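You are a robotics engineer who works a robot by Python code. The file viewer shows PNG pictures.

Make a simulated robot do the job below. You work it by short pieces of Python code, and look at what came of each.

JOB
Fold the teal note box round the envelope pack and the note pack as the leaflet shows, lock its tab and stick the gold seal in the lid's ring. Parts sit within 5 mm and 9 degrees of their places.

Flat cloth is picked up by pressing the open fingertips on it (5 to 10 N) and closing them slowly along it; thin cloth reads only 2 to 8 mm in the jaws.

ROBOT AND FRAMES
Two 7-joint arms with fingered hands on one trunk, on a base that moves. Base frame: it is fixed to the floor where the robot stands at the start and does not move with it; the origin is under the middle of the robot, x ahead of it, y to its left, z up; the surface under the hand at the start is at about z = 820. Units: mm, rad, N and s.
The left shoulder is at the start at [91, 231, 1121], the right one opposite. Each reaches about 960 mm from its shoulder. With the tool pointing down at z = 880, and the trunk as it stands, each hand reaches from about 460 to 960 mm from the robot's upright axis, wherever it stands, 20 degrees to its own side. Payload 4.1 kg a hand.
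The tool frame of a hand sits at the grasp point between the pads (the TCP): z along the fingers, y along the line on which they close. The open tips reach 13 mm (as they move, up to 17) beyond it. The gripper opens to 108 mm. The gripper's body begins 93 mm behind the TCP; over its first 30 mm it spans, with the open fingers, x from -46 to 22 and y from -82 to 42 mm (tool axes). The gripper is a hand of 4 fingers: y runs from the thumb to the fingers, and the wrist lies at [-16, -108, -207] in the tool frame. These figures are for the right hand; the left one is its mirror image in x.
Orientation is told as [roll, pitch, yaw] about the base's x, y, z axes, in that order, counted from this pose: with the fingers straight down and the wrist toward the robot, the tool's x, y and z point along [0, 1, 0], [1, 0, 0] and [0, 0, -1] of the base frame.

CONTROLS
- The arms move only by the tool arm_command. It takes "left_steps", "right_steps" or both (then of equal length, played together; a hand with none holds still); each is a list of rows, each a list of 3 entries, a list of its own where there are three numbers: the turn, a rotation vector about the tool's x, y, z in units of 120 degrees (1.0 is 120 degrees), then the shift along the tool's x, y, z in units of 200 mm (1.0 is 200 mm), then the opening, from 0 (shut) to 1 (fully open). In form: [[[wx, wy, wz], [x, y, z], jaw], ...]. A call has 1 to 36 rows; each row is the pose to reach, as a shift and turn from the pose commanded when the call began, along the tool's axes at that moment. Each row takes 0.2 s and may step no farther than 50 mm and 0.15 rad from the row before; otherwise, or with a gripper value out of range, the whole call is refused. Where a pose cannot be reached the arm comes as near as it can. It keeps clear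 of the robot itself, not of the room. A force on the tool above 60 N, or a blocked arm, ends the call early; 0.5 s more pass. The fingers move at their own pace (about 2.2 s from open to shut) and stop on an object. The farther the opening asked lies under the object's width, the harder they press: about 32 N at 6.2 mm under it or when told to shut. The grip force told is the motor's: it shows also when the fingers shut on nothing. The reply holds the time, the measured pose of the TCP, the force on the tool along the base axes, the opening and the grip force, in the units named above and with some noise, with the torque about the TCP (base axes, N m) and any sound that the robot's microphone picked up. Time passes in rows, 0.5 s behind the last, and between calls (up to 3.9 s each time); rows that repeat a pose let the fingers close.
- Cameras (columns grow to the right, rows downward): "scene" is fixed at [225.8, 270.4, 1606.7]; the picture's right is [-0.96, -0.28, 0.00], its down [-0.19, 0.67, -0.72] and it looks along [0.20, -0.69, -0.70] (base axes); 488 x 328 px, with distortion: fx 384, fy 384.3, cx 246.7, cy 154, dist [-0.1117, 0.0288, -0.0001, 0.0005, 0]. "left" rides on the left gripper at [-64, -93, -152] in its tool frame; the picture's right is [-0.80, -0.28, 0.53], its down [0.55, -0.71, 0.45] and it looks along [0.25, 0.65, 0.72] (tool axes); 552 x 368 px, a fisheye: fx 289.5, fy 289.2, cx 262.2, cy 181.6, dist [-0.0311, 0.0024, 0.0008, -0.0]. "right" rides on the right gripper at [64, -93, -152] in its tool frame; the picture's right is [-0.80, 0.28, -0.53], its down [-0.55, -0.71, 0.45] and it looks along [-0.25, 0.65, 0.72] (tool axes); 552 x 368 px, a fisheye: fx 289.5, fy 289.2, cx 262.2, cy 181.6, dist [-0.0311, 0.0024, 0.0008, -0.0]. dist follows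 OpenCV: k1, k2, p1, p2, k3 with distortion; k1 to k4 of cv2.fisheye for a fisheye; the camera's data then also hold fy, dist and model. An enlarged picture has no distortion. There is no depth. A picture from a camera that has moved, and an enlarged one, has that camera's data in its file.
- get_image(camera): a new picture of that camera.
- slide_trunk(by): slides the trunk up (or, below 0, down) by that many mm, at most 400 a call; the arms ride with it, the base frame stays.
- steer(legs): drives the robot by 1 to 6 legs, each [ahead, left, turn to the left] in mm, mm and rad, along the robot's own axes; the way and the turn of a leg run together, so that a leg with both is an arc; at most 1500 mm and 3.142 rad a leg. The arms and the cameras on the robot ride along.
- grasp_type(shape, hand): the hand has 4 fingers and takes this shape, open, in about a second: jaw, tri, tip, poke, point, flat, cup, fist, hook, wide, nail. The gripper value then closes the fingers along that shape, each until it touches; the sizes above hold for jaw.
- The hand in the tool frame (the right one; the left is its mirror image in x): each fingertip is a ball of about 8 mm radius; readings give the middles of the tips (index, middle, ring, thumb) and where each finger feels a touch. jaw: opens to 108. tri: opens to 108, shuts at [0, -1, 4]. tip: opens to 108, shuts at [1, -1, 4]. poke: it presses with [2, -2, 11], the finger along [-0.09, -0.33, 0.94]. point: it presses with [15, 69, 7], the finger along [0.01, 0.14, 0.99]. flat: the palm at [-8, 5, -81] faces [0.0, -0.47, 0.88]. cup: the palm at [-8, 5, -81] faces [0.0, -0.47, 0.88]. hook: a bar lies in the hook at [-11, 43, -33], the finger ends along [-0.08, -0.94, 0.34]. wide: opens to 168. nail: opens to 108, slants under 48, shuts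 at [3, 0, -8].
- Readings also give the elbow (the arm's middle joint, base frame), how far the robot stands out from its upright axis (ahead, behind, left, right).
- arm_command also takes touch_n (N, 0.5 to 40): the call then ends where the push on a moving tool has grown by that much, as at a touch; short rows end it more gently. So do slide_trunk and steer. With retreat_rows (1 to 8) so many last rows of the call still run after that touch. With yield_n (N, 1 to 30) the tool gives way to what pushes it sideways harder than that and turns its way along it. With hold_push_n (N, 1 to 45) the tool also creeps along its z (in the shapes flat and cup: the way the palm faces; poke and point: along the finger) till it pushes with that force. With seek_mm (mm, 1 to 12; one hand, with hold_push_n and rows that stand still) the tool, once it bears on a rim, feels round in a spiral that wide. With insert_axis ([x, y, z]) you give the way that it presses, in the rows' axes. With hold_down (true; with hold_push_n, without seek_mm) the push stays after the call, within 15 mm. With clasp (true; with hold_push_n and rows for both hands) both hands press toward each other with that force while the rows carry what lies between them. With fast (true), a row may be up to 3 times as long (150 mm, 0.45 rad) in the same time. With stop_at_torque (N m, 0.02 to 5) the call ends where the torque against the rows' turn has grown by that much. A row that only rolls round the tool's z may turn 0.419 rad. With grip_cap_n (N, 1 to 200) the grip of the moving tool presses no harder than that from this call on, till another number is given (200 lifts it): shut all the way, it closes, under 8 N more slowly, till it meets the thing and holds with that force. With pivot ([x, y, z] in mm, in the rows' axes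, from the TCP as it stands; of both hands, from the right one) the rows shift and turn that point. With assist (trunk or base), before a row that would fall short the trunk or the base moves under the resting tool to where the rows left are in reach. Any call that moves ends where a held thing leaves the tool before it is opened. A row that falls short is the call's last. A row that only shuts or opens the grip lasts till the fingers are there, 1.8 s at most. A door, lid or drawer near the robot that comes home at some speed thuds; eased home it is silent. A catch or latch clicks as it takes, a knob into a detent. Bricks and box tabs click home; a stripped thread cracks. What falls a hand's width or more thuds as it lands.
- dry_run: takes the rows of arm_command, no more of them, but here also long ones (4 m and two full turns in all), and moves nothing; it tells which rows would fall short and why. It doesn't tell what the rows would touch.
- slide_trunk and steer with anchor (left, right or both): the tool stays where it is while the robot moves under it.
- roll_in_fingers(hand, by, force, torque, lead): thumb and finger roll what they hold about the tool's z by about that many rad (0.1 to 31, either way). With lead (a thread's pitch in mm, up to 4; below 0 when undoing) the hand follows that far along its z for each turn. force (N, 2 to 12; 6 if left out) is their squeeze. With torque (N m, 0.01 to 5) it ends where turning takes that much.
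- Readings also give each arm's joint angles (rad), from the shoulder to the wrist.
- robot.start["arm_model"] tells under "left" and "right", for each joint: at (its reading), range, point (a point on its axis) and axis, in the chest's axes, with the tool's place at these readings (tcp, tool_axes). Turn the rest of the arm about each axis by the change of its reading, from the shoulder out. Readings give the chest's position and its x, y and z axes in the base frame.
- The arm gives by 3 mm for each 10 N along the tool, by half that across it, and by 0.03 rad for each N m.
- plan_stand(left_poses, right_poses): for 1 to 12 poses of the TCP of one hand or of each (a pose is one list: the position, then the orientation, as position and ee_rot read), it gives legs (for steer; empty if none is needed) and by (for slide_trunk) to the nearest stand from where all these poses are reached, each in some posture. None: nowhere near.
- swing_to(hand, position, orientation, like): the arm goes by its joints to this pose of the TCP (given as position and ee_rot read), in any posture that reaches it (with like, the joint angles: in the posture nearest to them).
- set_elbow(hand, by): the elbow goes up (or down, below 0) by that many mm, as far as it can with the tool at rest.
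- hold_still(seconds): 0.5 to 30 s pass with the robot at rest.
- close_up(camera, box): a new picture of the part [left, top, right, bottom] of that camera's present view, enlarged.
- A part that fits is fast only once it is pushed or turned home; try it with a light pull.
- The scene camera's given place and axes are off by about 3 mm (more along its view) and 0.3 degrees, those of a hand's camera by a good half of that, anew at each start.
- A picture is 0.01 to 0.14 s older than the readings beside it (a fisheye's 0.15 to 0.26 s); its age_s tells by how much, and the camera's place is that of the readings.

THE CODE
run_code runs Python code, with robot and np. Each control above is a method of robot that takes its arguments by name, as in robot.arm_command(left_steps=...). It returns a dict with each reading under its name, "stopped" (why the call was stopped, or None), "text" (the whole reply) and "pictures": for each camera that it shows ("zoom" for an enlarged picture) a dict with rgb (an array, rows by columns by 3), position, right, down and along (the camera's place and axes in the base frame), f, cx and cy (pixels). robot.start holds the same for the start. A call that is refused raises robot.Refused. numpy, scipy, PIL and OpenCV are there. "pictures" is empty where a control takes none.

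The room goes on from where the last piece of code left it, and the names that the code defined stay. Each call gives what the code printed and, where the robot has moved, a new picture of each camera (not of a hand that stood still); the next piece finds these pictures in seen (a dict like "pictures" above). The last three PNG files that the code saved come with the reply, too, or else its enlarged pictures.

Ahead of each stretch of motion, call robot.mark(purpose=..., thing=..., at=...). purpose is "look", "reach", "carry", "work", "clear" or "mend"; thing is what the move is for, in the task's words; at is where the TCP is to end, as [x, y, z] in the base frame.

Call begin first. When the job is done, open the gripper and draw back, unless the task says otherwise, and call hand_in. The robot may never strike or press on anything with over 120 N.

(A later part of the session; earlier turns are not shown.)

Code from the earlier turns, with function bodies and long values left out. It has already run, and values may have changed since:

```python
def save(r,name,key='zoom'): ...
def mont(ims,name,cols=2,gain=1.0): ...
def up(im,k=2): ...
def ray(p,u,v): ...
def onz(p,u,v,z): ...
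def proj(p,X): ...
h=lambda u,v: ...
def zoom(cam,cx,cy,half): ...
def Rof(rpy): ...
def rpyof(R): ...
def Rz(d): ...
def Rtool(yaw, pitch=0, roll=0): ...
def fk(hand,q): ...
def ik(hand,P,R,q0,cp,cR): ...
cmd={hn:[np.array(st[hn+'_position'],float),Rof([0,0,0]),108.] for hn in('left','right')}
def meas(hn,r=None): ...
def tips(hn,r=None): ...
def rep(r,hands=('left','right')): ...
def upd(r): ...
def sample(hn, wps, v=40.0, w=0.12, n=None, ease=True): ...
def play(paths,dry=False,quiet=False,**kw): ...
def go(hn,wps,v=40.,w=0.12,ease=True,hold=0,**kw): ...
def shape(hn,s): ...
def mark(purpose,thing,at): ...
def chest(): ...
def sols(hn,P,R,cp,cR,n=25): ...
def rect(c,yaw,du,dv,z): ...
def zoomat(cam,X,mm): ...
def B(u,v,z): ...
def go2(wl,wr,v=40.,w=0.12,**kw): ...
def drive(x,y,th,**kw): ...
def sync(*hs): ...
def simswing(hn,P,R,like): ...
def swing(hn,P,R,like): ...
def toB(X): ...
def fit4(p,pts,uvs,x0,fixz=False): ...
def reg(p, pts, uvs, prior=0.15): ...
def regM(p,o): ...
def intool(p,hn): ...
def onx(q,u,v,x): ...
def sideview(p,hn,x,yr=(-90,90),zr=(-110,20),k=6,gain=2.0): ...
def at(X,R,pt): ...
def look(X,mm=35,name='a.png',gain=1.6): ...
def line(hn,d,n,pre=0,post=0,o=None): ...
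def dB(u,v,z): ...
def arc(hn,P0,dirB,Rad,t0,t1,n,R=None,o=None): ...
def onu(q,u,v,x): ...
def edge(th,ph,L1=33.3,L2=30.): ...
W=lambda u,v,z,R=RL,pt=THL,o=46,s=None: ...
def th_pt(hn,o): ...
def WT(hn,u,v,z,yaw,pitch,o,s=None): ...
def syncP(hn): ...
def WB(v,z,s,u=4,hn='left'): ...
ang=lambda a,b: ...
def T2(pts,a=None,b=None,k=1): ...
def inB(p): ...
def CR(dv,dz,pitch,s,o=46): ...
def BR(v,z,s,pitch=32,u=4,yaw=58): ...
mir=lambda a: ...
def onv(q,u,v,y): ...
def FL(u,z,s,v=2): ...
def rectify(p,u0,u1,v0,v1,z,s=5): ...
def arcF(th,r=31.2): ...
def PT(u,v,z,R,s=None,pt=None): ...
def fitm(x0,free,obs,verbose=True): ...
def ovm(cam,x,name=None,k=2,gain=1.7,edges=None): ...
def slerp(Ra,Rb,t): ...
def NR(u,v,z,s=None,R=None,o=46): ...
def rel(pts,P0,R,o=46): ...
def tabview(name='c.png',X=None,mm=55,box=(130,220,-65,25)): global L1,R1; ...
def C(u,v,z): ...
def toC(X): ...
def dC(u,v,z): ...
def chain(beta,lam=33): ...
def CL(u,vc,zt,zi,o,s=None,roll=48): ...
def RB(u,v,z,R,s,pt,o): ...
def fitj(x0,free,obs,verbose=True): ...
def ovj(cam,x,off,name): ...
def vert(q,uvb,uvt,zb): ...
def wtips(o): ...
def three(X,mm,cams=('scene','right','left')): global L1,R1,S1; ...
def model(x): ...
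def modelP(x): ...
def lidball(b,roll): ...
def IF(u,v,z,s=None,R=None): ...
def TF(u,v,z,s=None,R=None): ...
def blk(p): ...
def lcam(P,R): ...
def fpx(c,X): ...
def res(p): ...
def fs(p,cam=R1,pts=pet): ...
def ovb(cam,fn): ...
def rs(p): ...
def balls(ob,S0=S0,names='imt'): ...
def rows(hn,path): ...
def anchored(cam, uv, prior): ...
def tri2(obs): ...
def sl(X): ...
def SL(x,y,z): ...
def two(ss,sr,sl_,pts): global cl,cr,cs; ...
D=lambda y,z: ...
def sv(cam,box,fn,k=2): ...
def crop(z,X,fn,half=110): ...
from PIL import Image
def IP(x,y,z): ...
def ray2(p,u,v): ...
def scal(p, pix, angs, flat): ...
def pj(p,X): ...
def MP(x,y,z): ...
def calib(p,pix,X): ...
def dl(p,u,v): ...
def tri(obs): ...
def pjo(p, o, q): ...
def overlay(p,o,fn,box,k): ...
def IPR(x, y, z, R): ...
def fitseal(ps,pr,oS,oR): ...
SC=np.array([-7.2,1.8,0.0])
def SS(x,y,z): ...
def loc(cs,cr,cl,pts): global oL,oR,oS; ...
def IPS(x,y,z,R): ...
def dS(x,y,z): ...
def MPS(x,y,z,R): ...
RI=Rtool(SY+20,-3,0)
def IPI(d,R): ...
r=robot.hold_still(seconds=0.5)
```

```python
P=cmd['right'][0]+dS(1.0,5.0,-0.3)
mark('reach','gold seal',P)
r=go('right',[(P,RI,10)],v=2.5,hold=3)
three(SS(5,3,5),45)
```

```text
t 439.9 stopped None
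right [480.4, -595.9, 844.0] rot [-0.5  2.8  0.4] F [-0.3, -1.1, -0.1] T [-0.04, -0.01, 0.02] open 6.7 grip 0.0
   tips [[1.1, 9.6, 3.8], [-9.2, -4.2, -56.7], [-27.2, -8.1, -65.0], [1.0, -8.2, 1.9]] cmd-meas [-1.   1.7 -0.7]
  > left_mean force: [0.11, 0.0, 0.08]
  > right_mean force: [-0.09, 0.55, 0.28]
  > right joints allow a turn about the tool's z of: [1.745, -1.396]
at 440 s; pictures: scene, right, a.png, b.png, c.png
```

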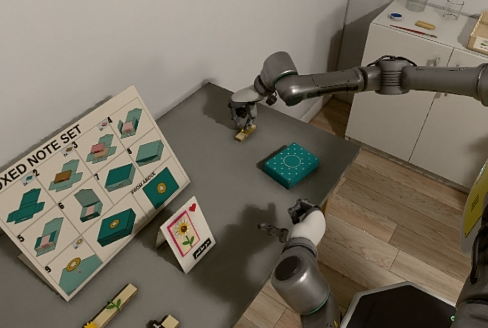

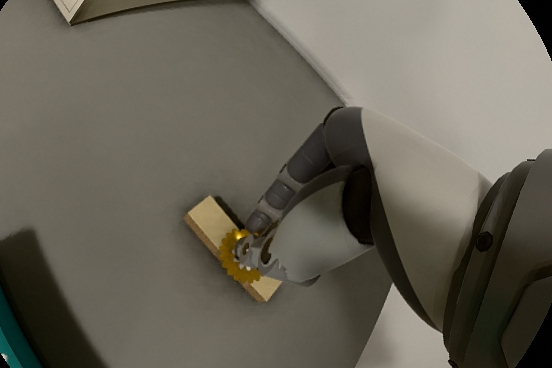

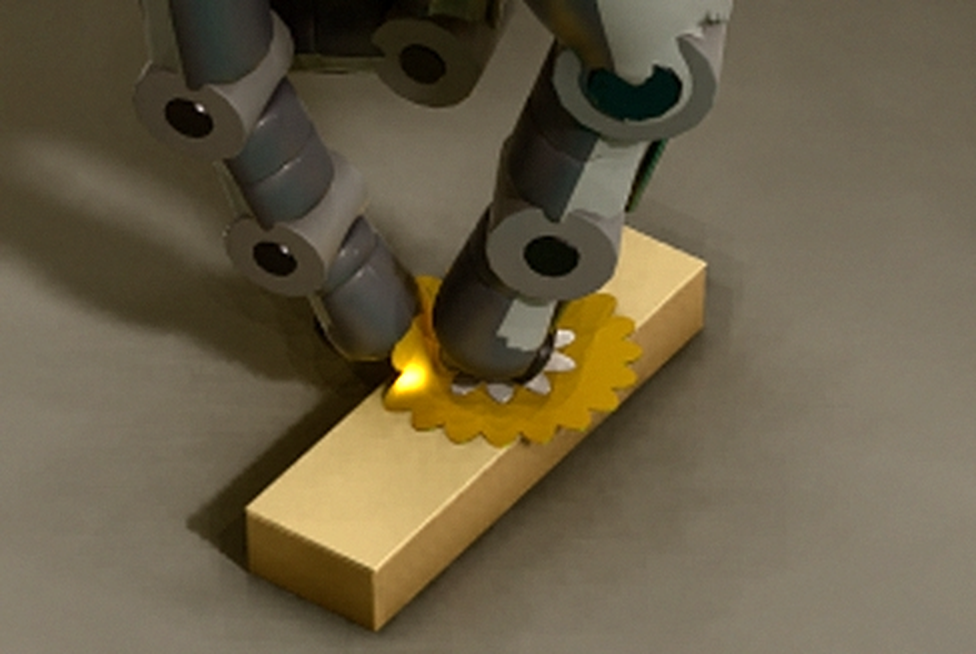

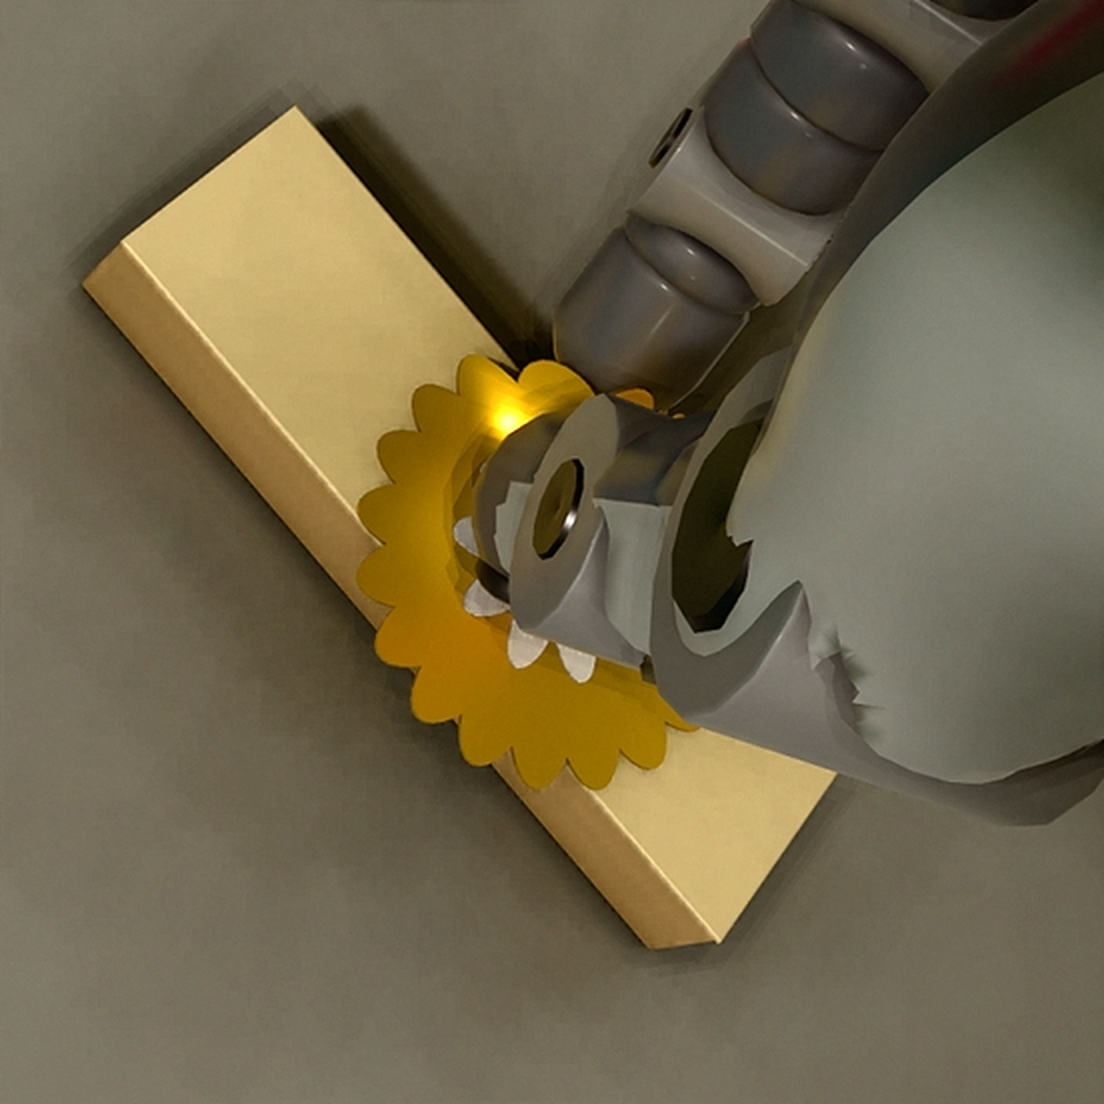

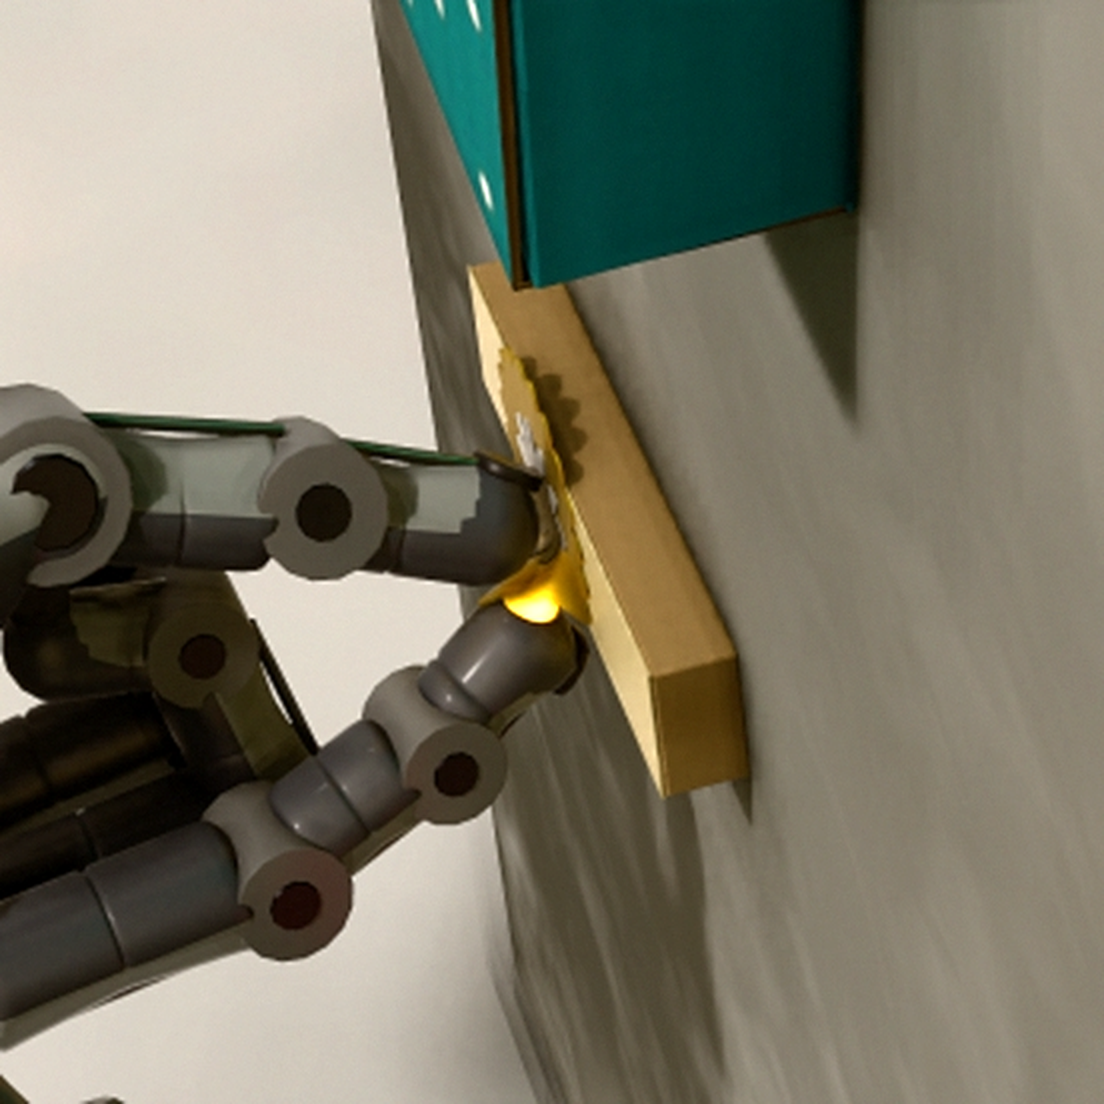

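```python
o=loc([(247,510),(374,570),(376,631)],[(296,105),(122,241),(83,286)],[(664,797),(649,677),(735,655)],
 {'index':((378,313),(630,345),(520,640)),'thumb':((487,321),(550,520),(485,527)),'t35':((393,357),(548,360),None),'t53':((416,318),(642,388),None),'t17':((387,402),(468,353),(590,622))})
Image.fromarray(np.array(Image.open('a.png'))[220:450,300:620]).resize((1280,920),Image.BICUBIC).save('d.png')
```

```text
index SL [ 3.9 15.6  7.8] seal [11.1 13.8  7.8] err 0.74
thumb SL [-1.3 -1.   9.4] seal [ 5.9 -2.8  9.4] err 1.38
t35 SL [7.6 9.7 5.1] seal [14.8  7.9  5.1] err 0.34
t53 SL [ 0.2 12.4  7.2] seal [ 7.4 10.6  7.2] err 1.78
t17 SL [12.1  7.4  0.1] seal [19.3  5.6  0.1] err 0.61
at 440 s; pictures: d.png
```

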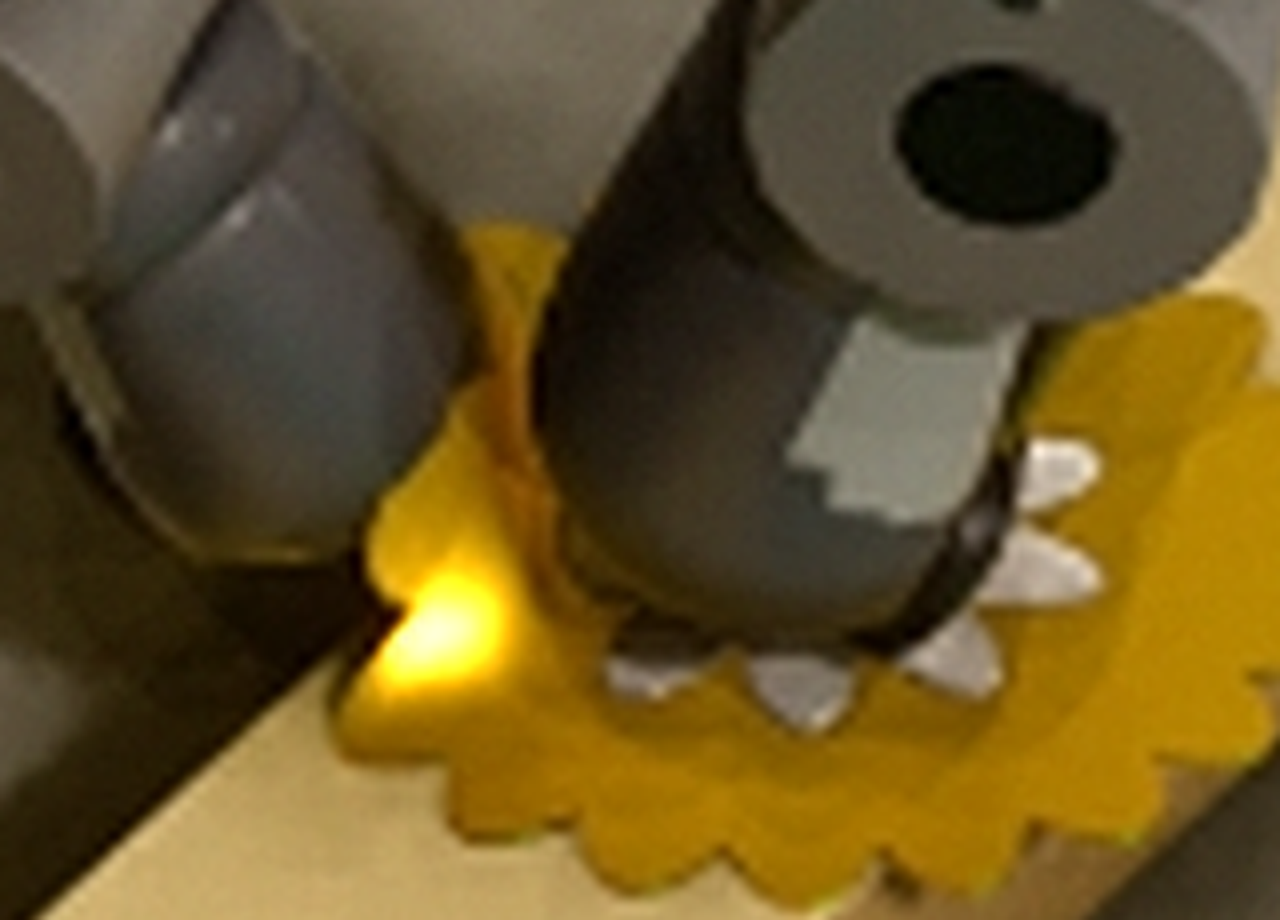

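```python
P0=cmd['right'][0].copy(); P=P0+dS(0.7,1.3,-2.3)
mark('reach','gold seal',P)
path=[(P0+(P-P0)*a,RI,10) for a in (0.4,0.8,1,1)]+[(P,RI,0)]*3
r=play({'right':path},grip_cap_n=8)
three(SS(5,3,5),45)
```

```text
t 441.8 stopped None
right [482.4, -595.1, 845.3] rot [-0.5  2.8  0.4] F [-1.5, -1.7, 6.2] T [-0.02, 0.09, 0.01] open 0.0 grip 7.7
   tips [[1.6, 4.9, 3.7], [-9.2, -2.6, -57.4], [-27.4, -7.1, -64.6], [1.6, -8.0, 3.3]] cmd-meas [-1.6  1.1 -4.3]
  > left_mean force: [-0.06, 0.03, -0.05]
  > right_mean force: [-1.47, -0.87, 5.18]
  > right_touch: [[-0.5, 0.1, 3.1], -, -, [4.6, -6.2, 7.9]]
  > right joints allow a turn about the tool's z of: [1.745, -1.396]
at 442 s; pictures: scene, right, a.png, b.png, c.png
```

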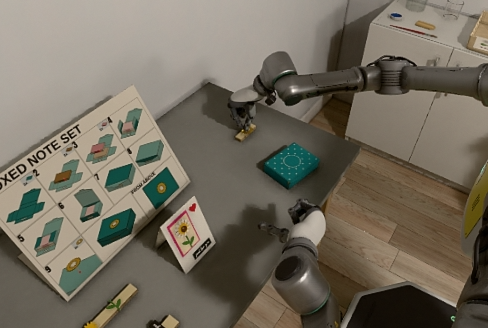

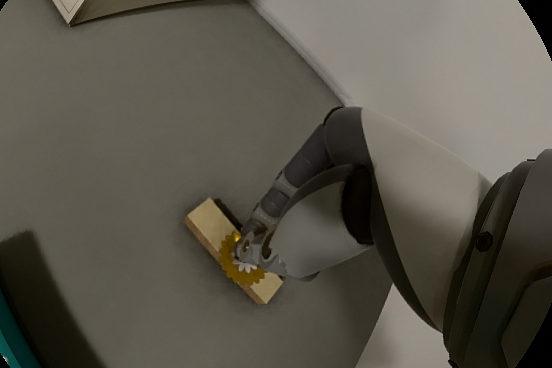

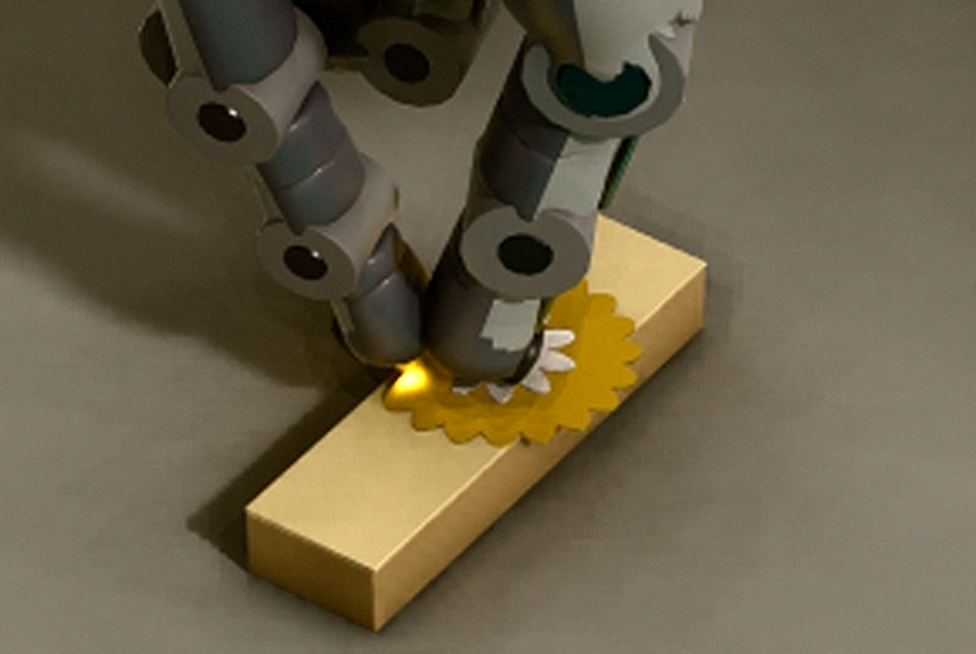

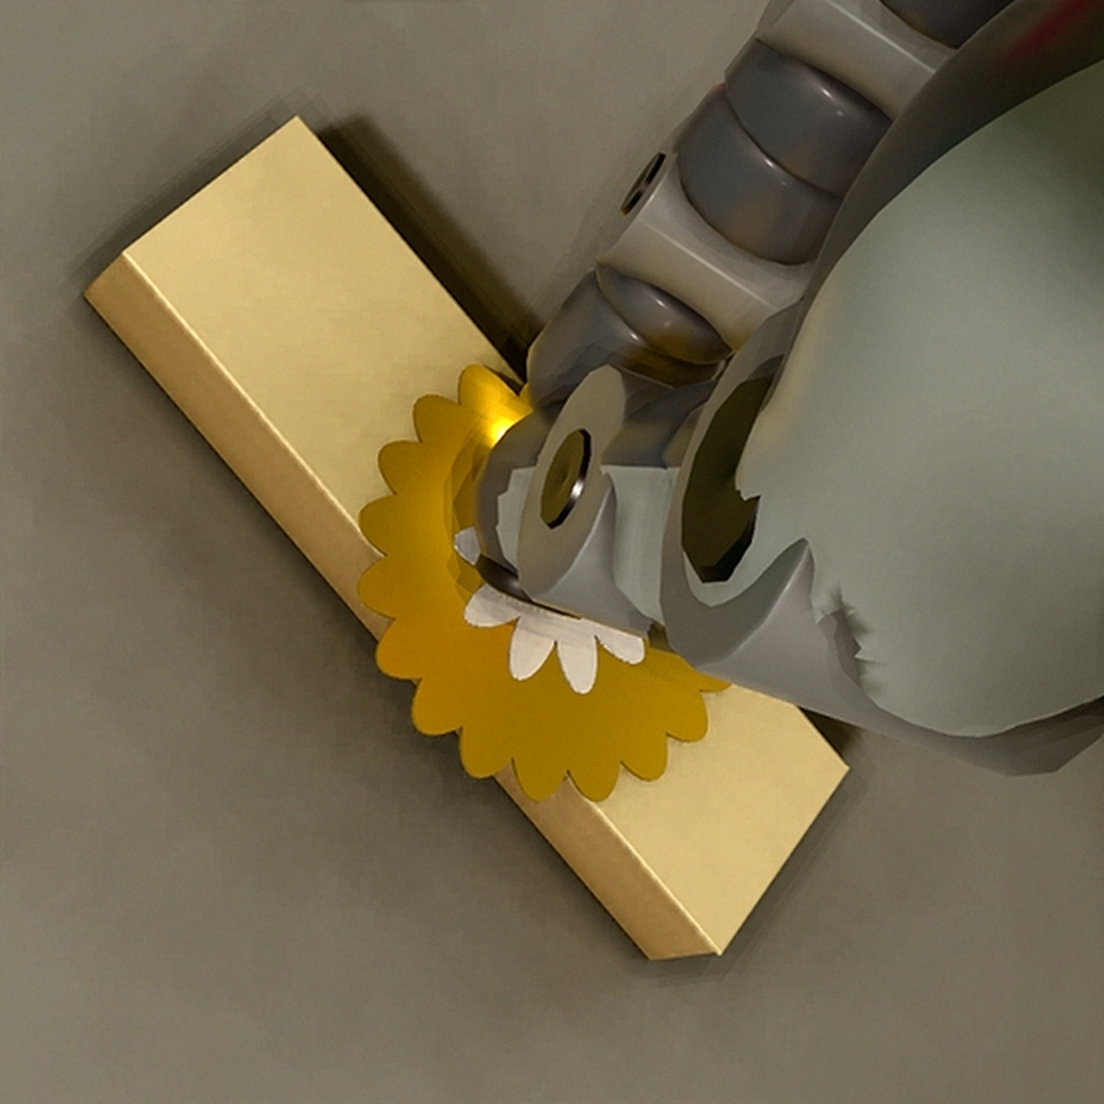

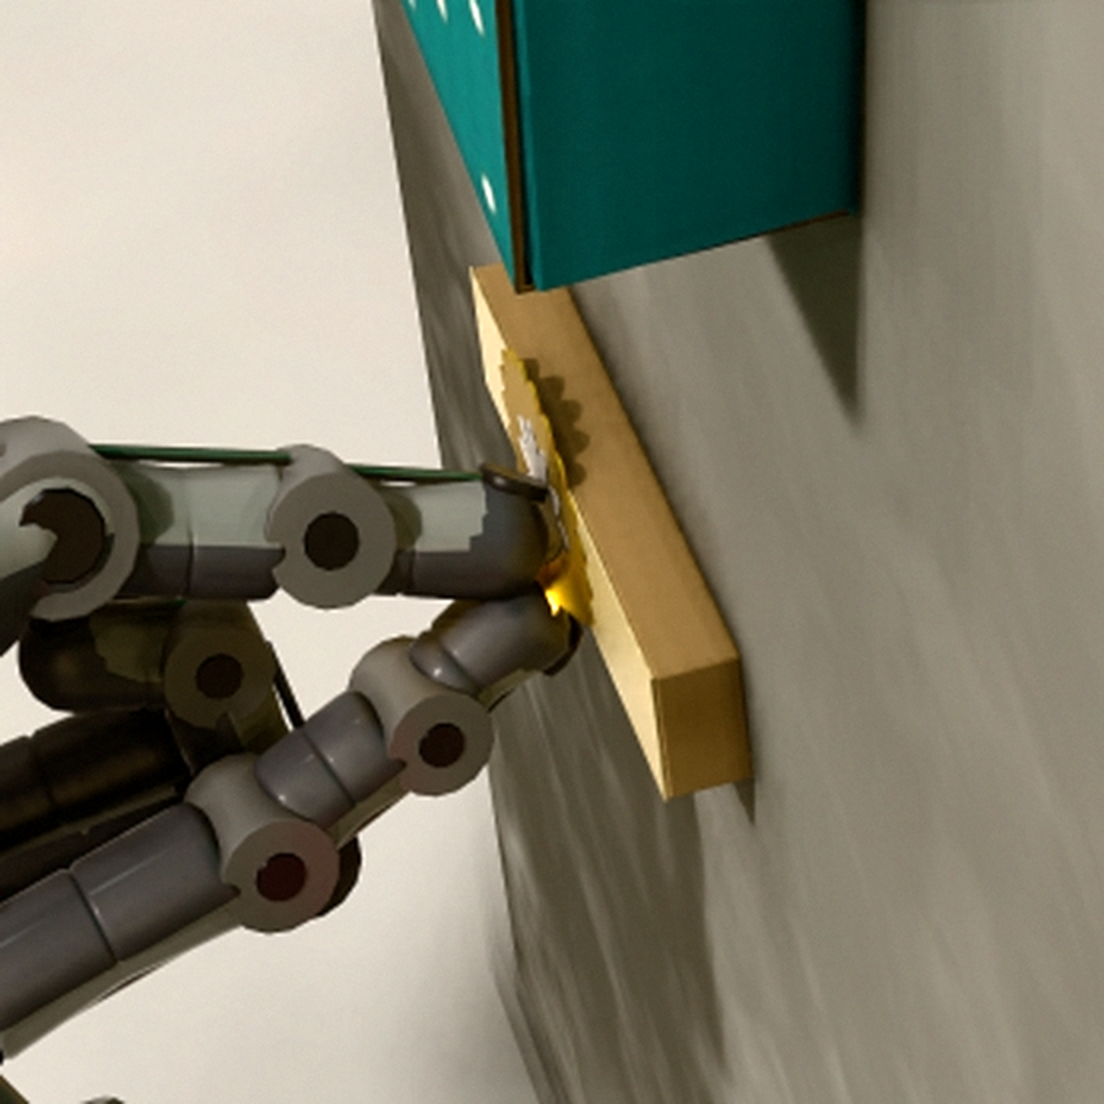

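```python
P0=cmd['right'][0].copy(); P1=P0+dS(0,0.8,4.0); P2=P1+dS(-0.35,-0.4,1)*5
mark('work','gold seal',P2)
path=[(P0+(P1-P0)*a,RI,0) for a in (0.33,0.66,1)]+[(P1+(P2-P1)*a,RI,0) for a in (0.2,0.4,0.6,0.8,1,1,1)]
r=play({'right':path})
three(SS(5,3,5),45)
```

```text
t 444.0 stopped None
right [479.8, -596.9, 847.4] rot [-0.5  2.8  0.4] F [-2.2, 1.2, -8.0] T [0.0, 0.01, -0.01] open 0.0 grip 8.1
   tips [[2.0, 5.8, 4.9], [-8.3, -1.9, -63.2], [-26.7, -3.7, -71.0], [0.7, -6.9, 3.5]] cmd-meas [-0.7  1.7  2.6]
  > left_mean force: [0.0, 0.07, -0.25]
  > right_mean force: [-1.36, 1.11, -7.79]
  > right_touch: [[0.4, 0.2, 4.5], -, -, [3.1, -1.0, 3.0]]
  > right joints allow a turn about the tool's z of: [1.92, -1.396]
at 444 s; pictures: scene, a.png, b.png, c.png
```

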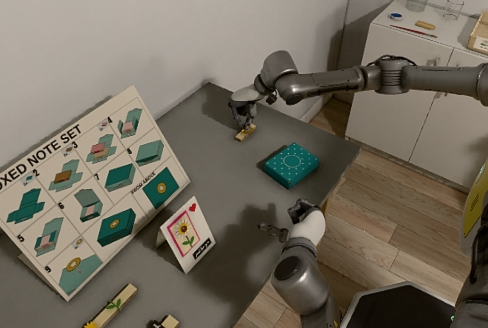

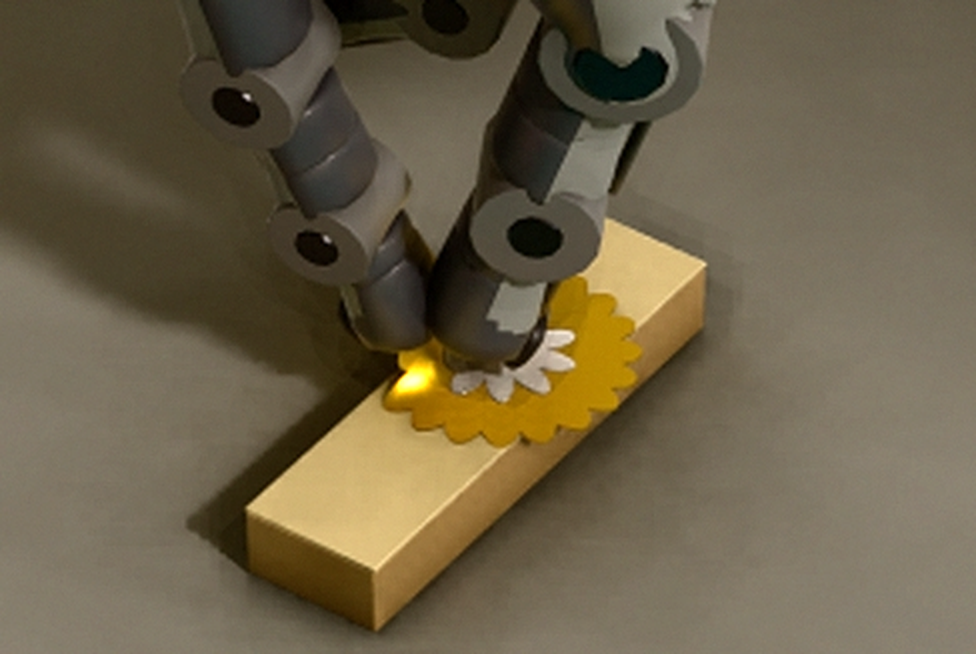

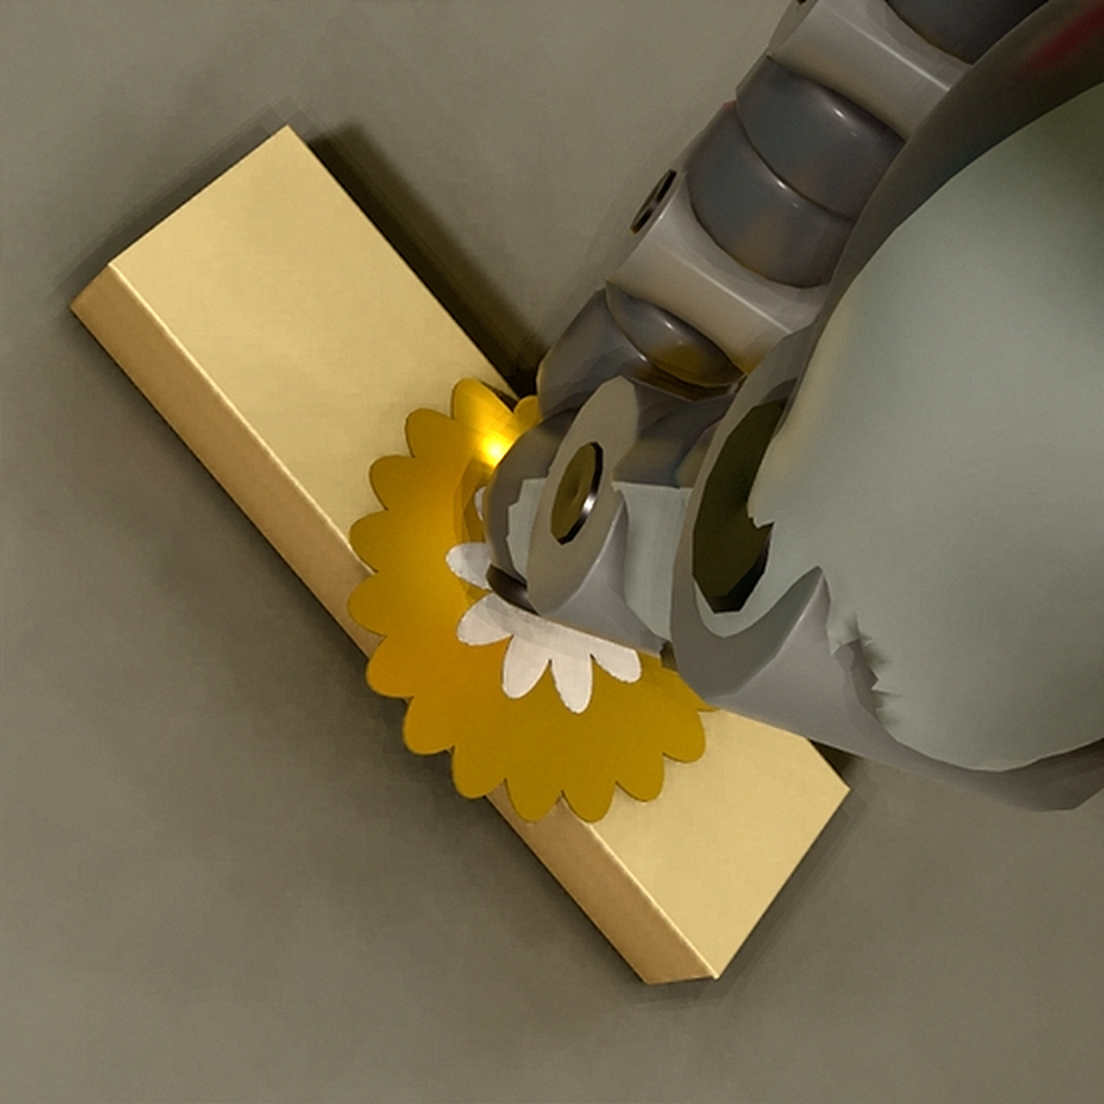

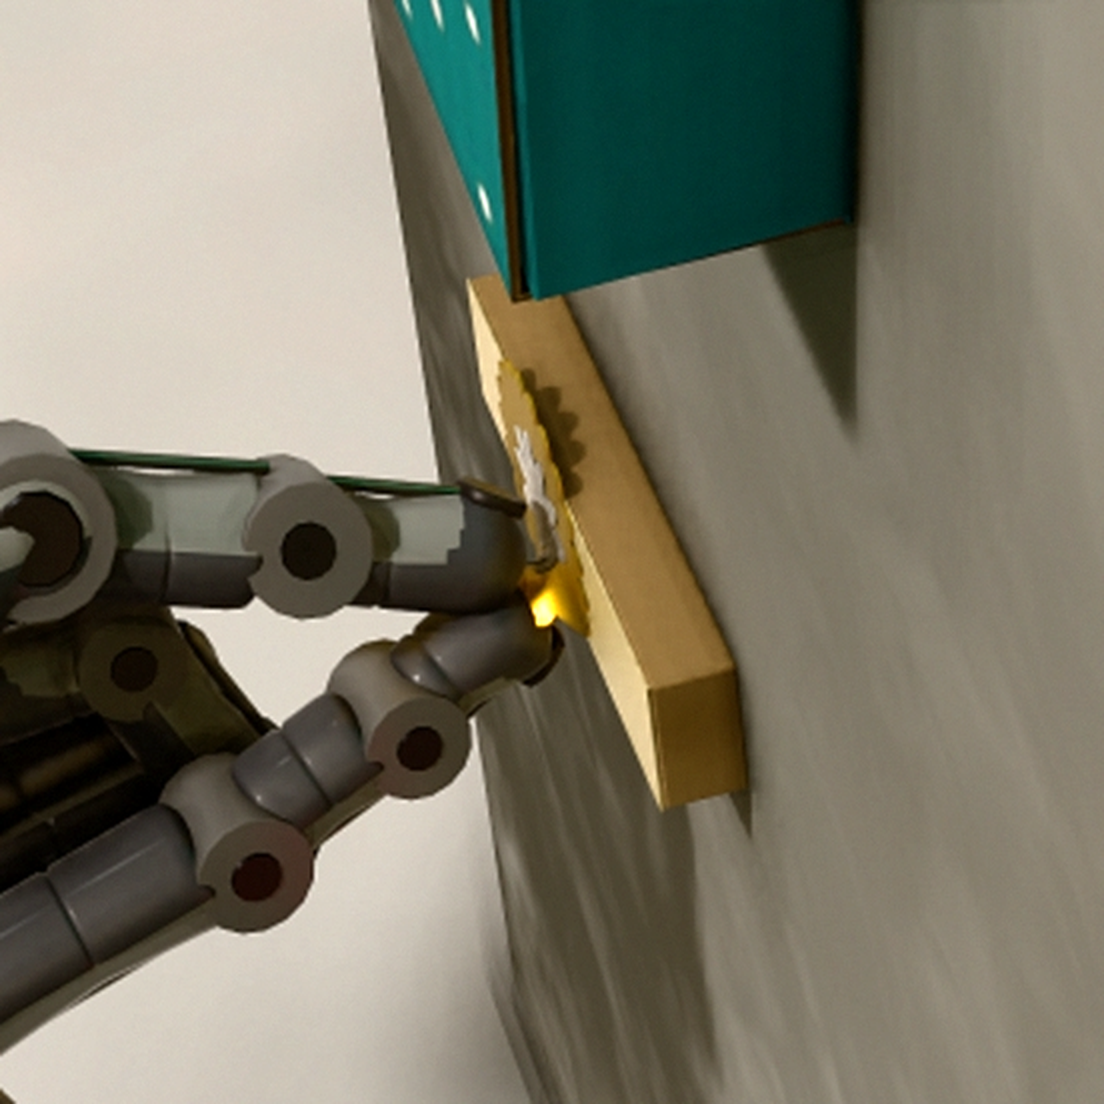

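```python
o=loc([(247,510),(374,570),(376,631)],[(288,124),(112,263),(71,307)],[(661,810),(646,689),(733,667)],
 {'index':((398,305),(612,395),(500,640)),'thumb':((479,307),(555,500),(472,557)),'t35':((399,360),(527,397),None),'t17':((387,402),(463,377),(587,634))})
z=zoomat('scene',SS(7,6,7),18); Image.fromarray(up(np.clip(z['rgb']*2.0,0,255).astype(np.uint8),2)).save('a.png')
z=zoomat('left',SS(7,6,7),18); Image.fromarray(up(np.clip(z['rgb']*2.0,0,255).astype(np.uint8),2)).save('c.png')
```

```text
index SL [ 3.5 12.1 10. ] seal [10.7 10.3 10. ] err 1.0
thumb SL [ 0.4  0.1 12.1] seal [ 7.6 -1.7 12.1] err 1.21
t35 SL [7.7 8.3 4.9] seal [14.9  6.5  4.9] err 0.13
t17 SL [12.   7.4  0.1] seal [19.2  5.6  0.1] err 0.53
at 444 s; pictures: a.png, c.png
```

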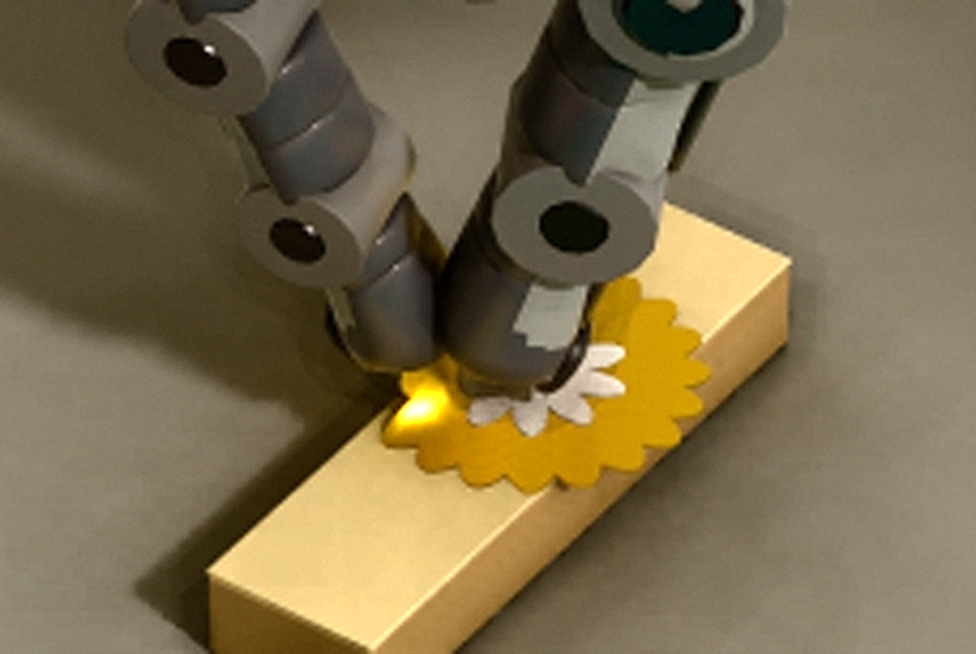

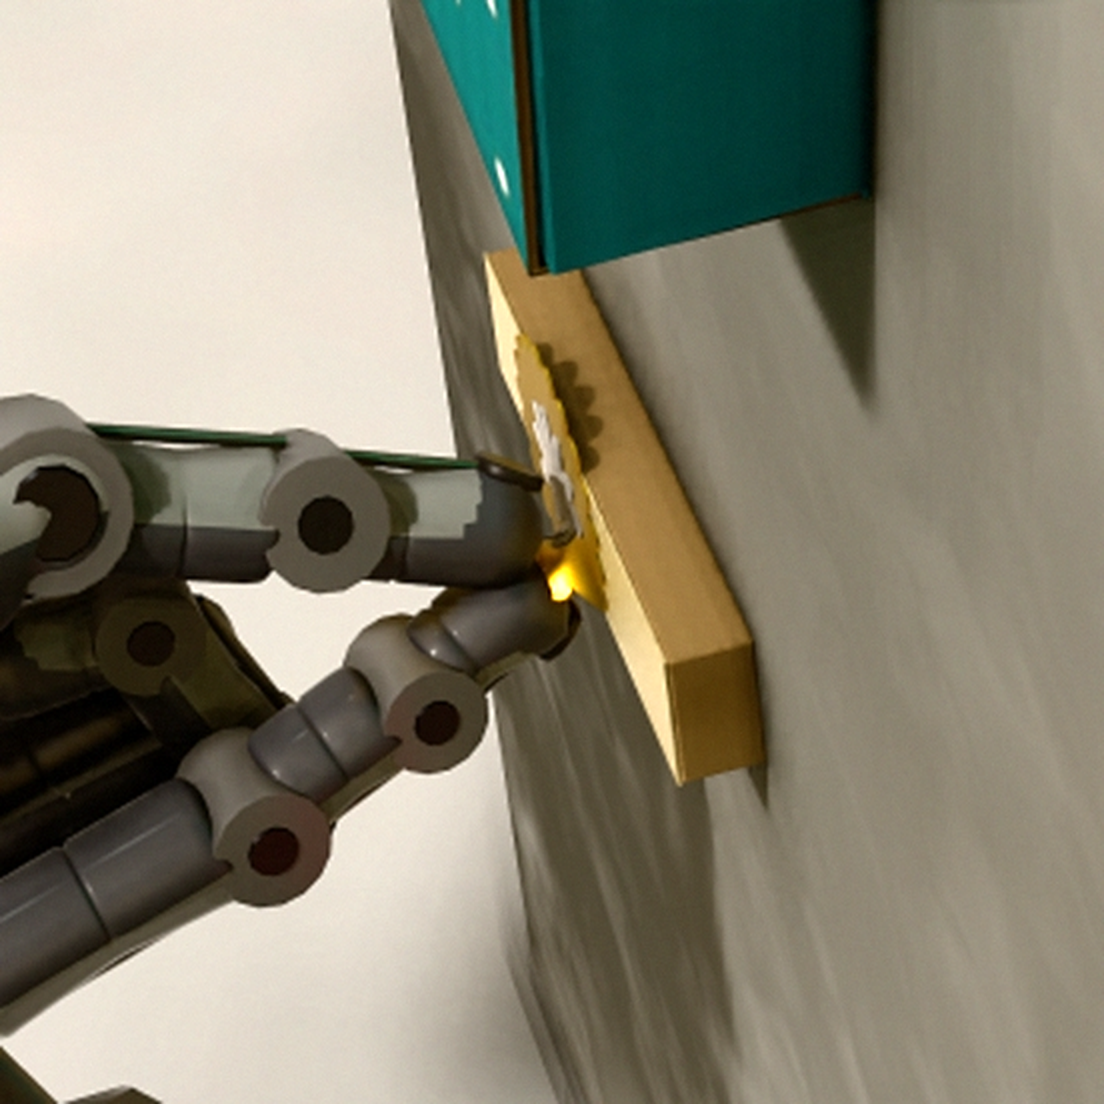

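```python
mark('work','gold seal',cmd['right'][0])
r=robot.hold_still(seconds=3); rep(upd(r),('right',))
```

```text
t 447.0 stopped None
right [479.9, -597.0, 847.8] rot [-0.5  2.8  0.4] F [-1.1, 0.2, -7.6] T [-0.02, 0.02, 0.07] open 0.0 grip 8.2
   tips [[2.0, 5.8, 4.9], [-8.3, -1.9, -63.2], [-26.7, -3.7, -71.0], [0.7, -5.8, 3.7]] cmd-meas [-0.8  1.8  2.2]
  > left_mean force: [-0.02, 0.17, -0.06]
  > right_mean force: [-1.0, 0.8, -7.53]
  > right_touch: [[1.5, 0.9, 3.8], -, -, [2.0, 0.6, 3.4]]
at 447 s; pictures: scene
```

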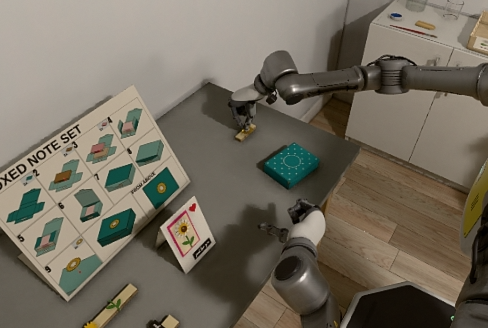

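```python
P0=cmd['right'][0].copy(); P1=P0+dS(-3.5,-3.0,-1.5)
mark('work','gold seal',P1)
path=[(P0+(P1-P0)*a,RI,0) for a in (0.15,0.3,0.5,0.7,0.85,1,1,1)]
r=play({'right':path},grip_cap_n=16)
three(SS(5,3,5),45)
```

```text
t 448.7 stopped None
right [477.7, -597.5, 848.5] rot [-0.3  2.6  0.5] F [2.4, 2.8, -3.9] T [0.01, -0.05, 0.0] open 0.0 grip 16.1
   tips [[2.1, 6.3, 4.0], [-8.3, -1.9, -63.2], [-26.7, -3.7, -71.0], [1.6, -5.4, 2.6]] cmd-meas [-2.6 -0.  -0. ]
  > left_mean force: [0.02, 0.04, 0.2]
  > right_mean force: [2.01, 3.18, -4.1]
  > right_touch: [[0.2, 0.6, 5.1], -, -, [3.1, 0.1, 2.4]]
  > right joints allow a turn about the tool's z of: [1.92, -1.396]
at 449 s; pictures: scene, a.png, b.png, c.png
```

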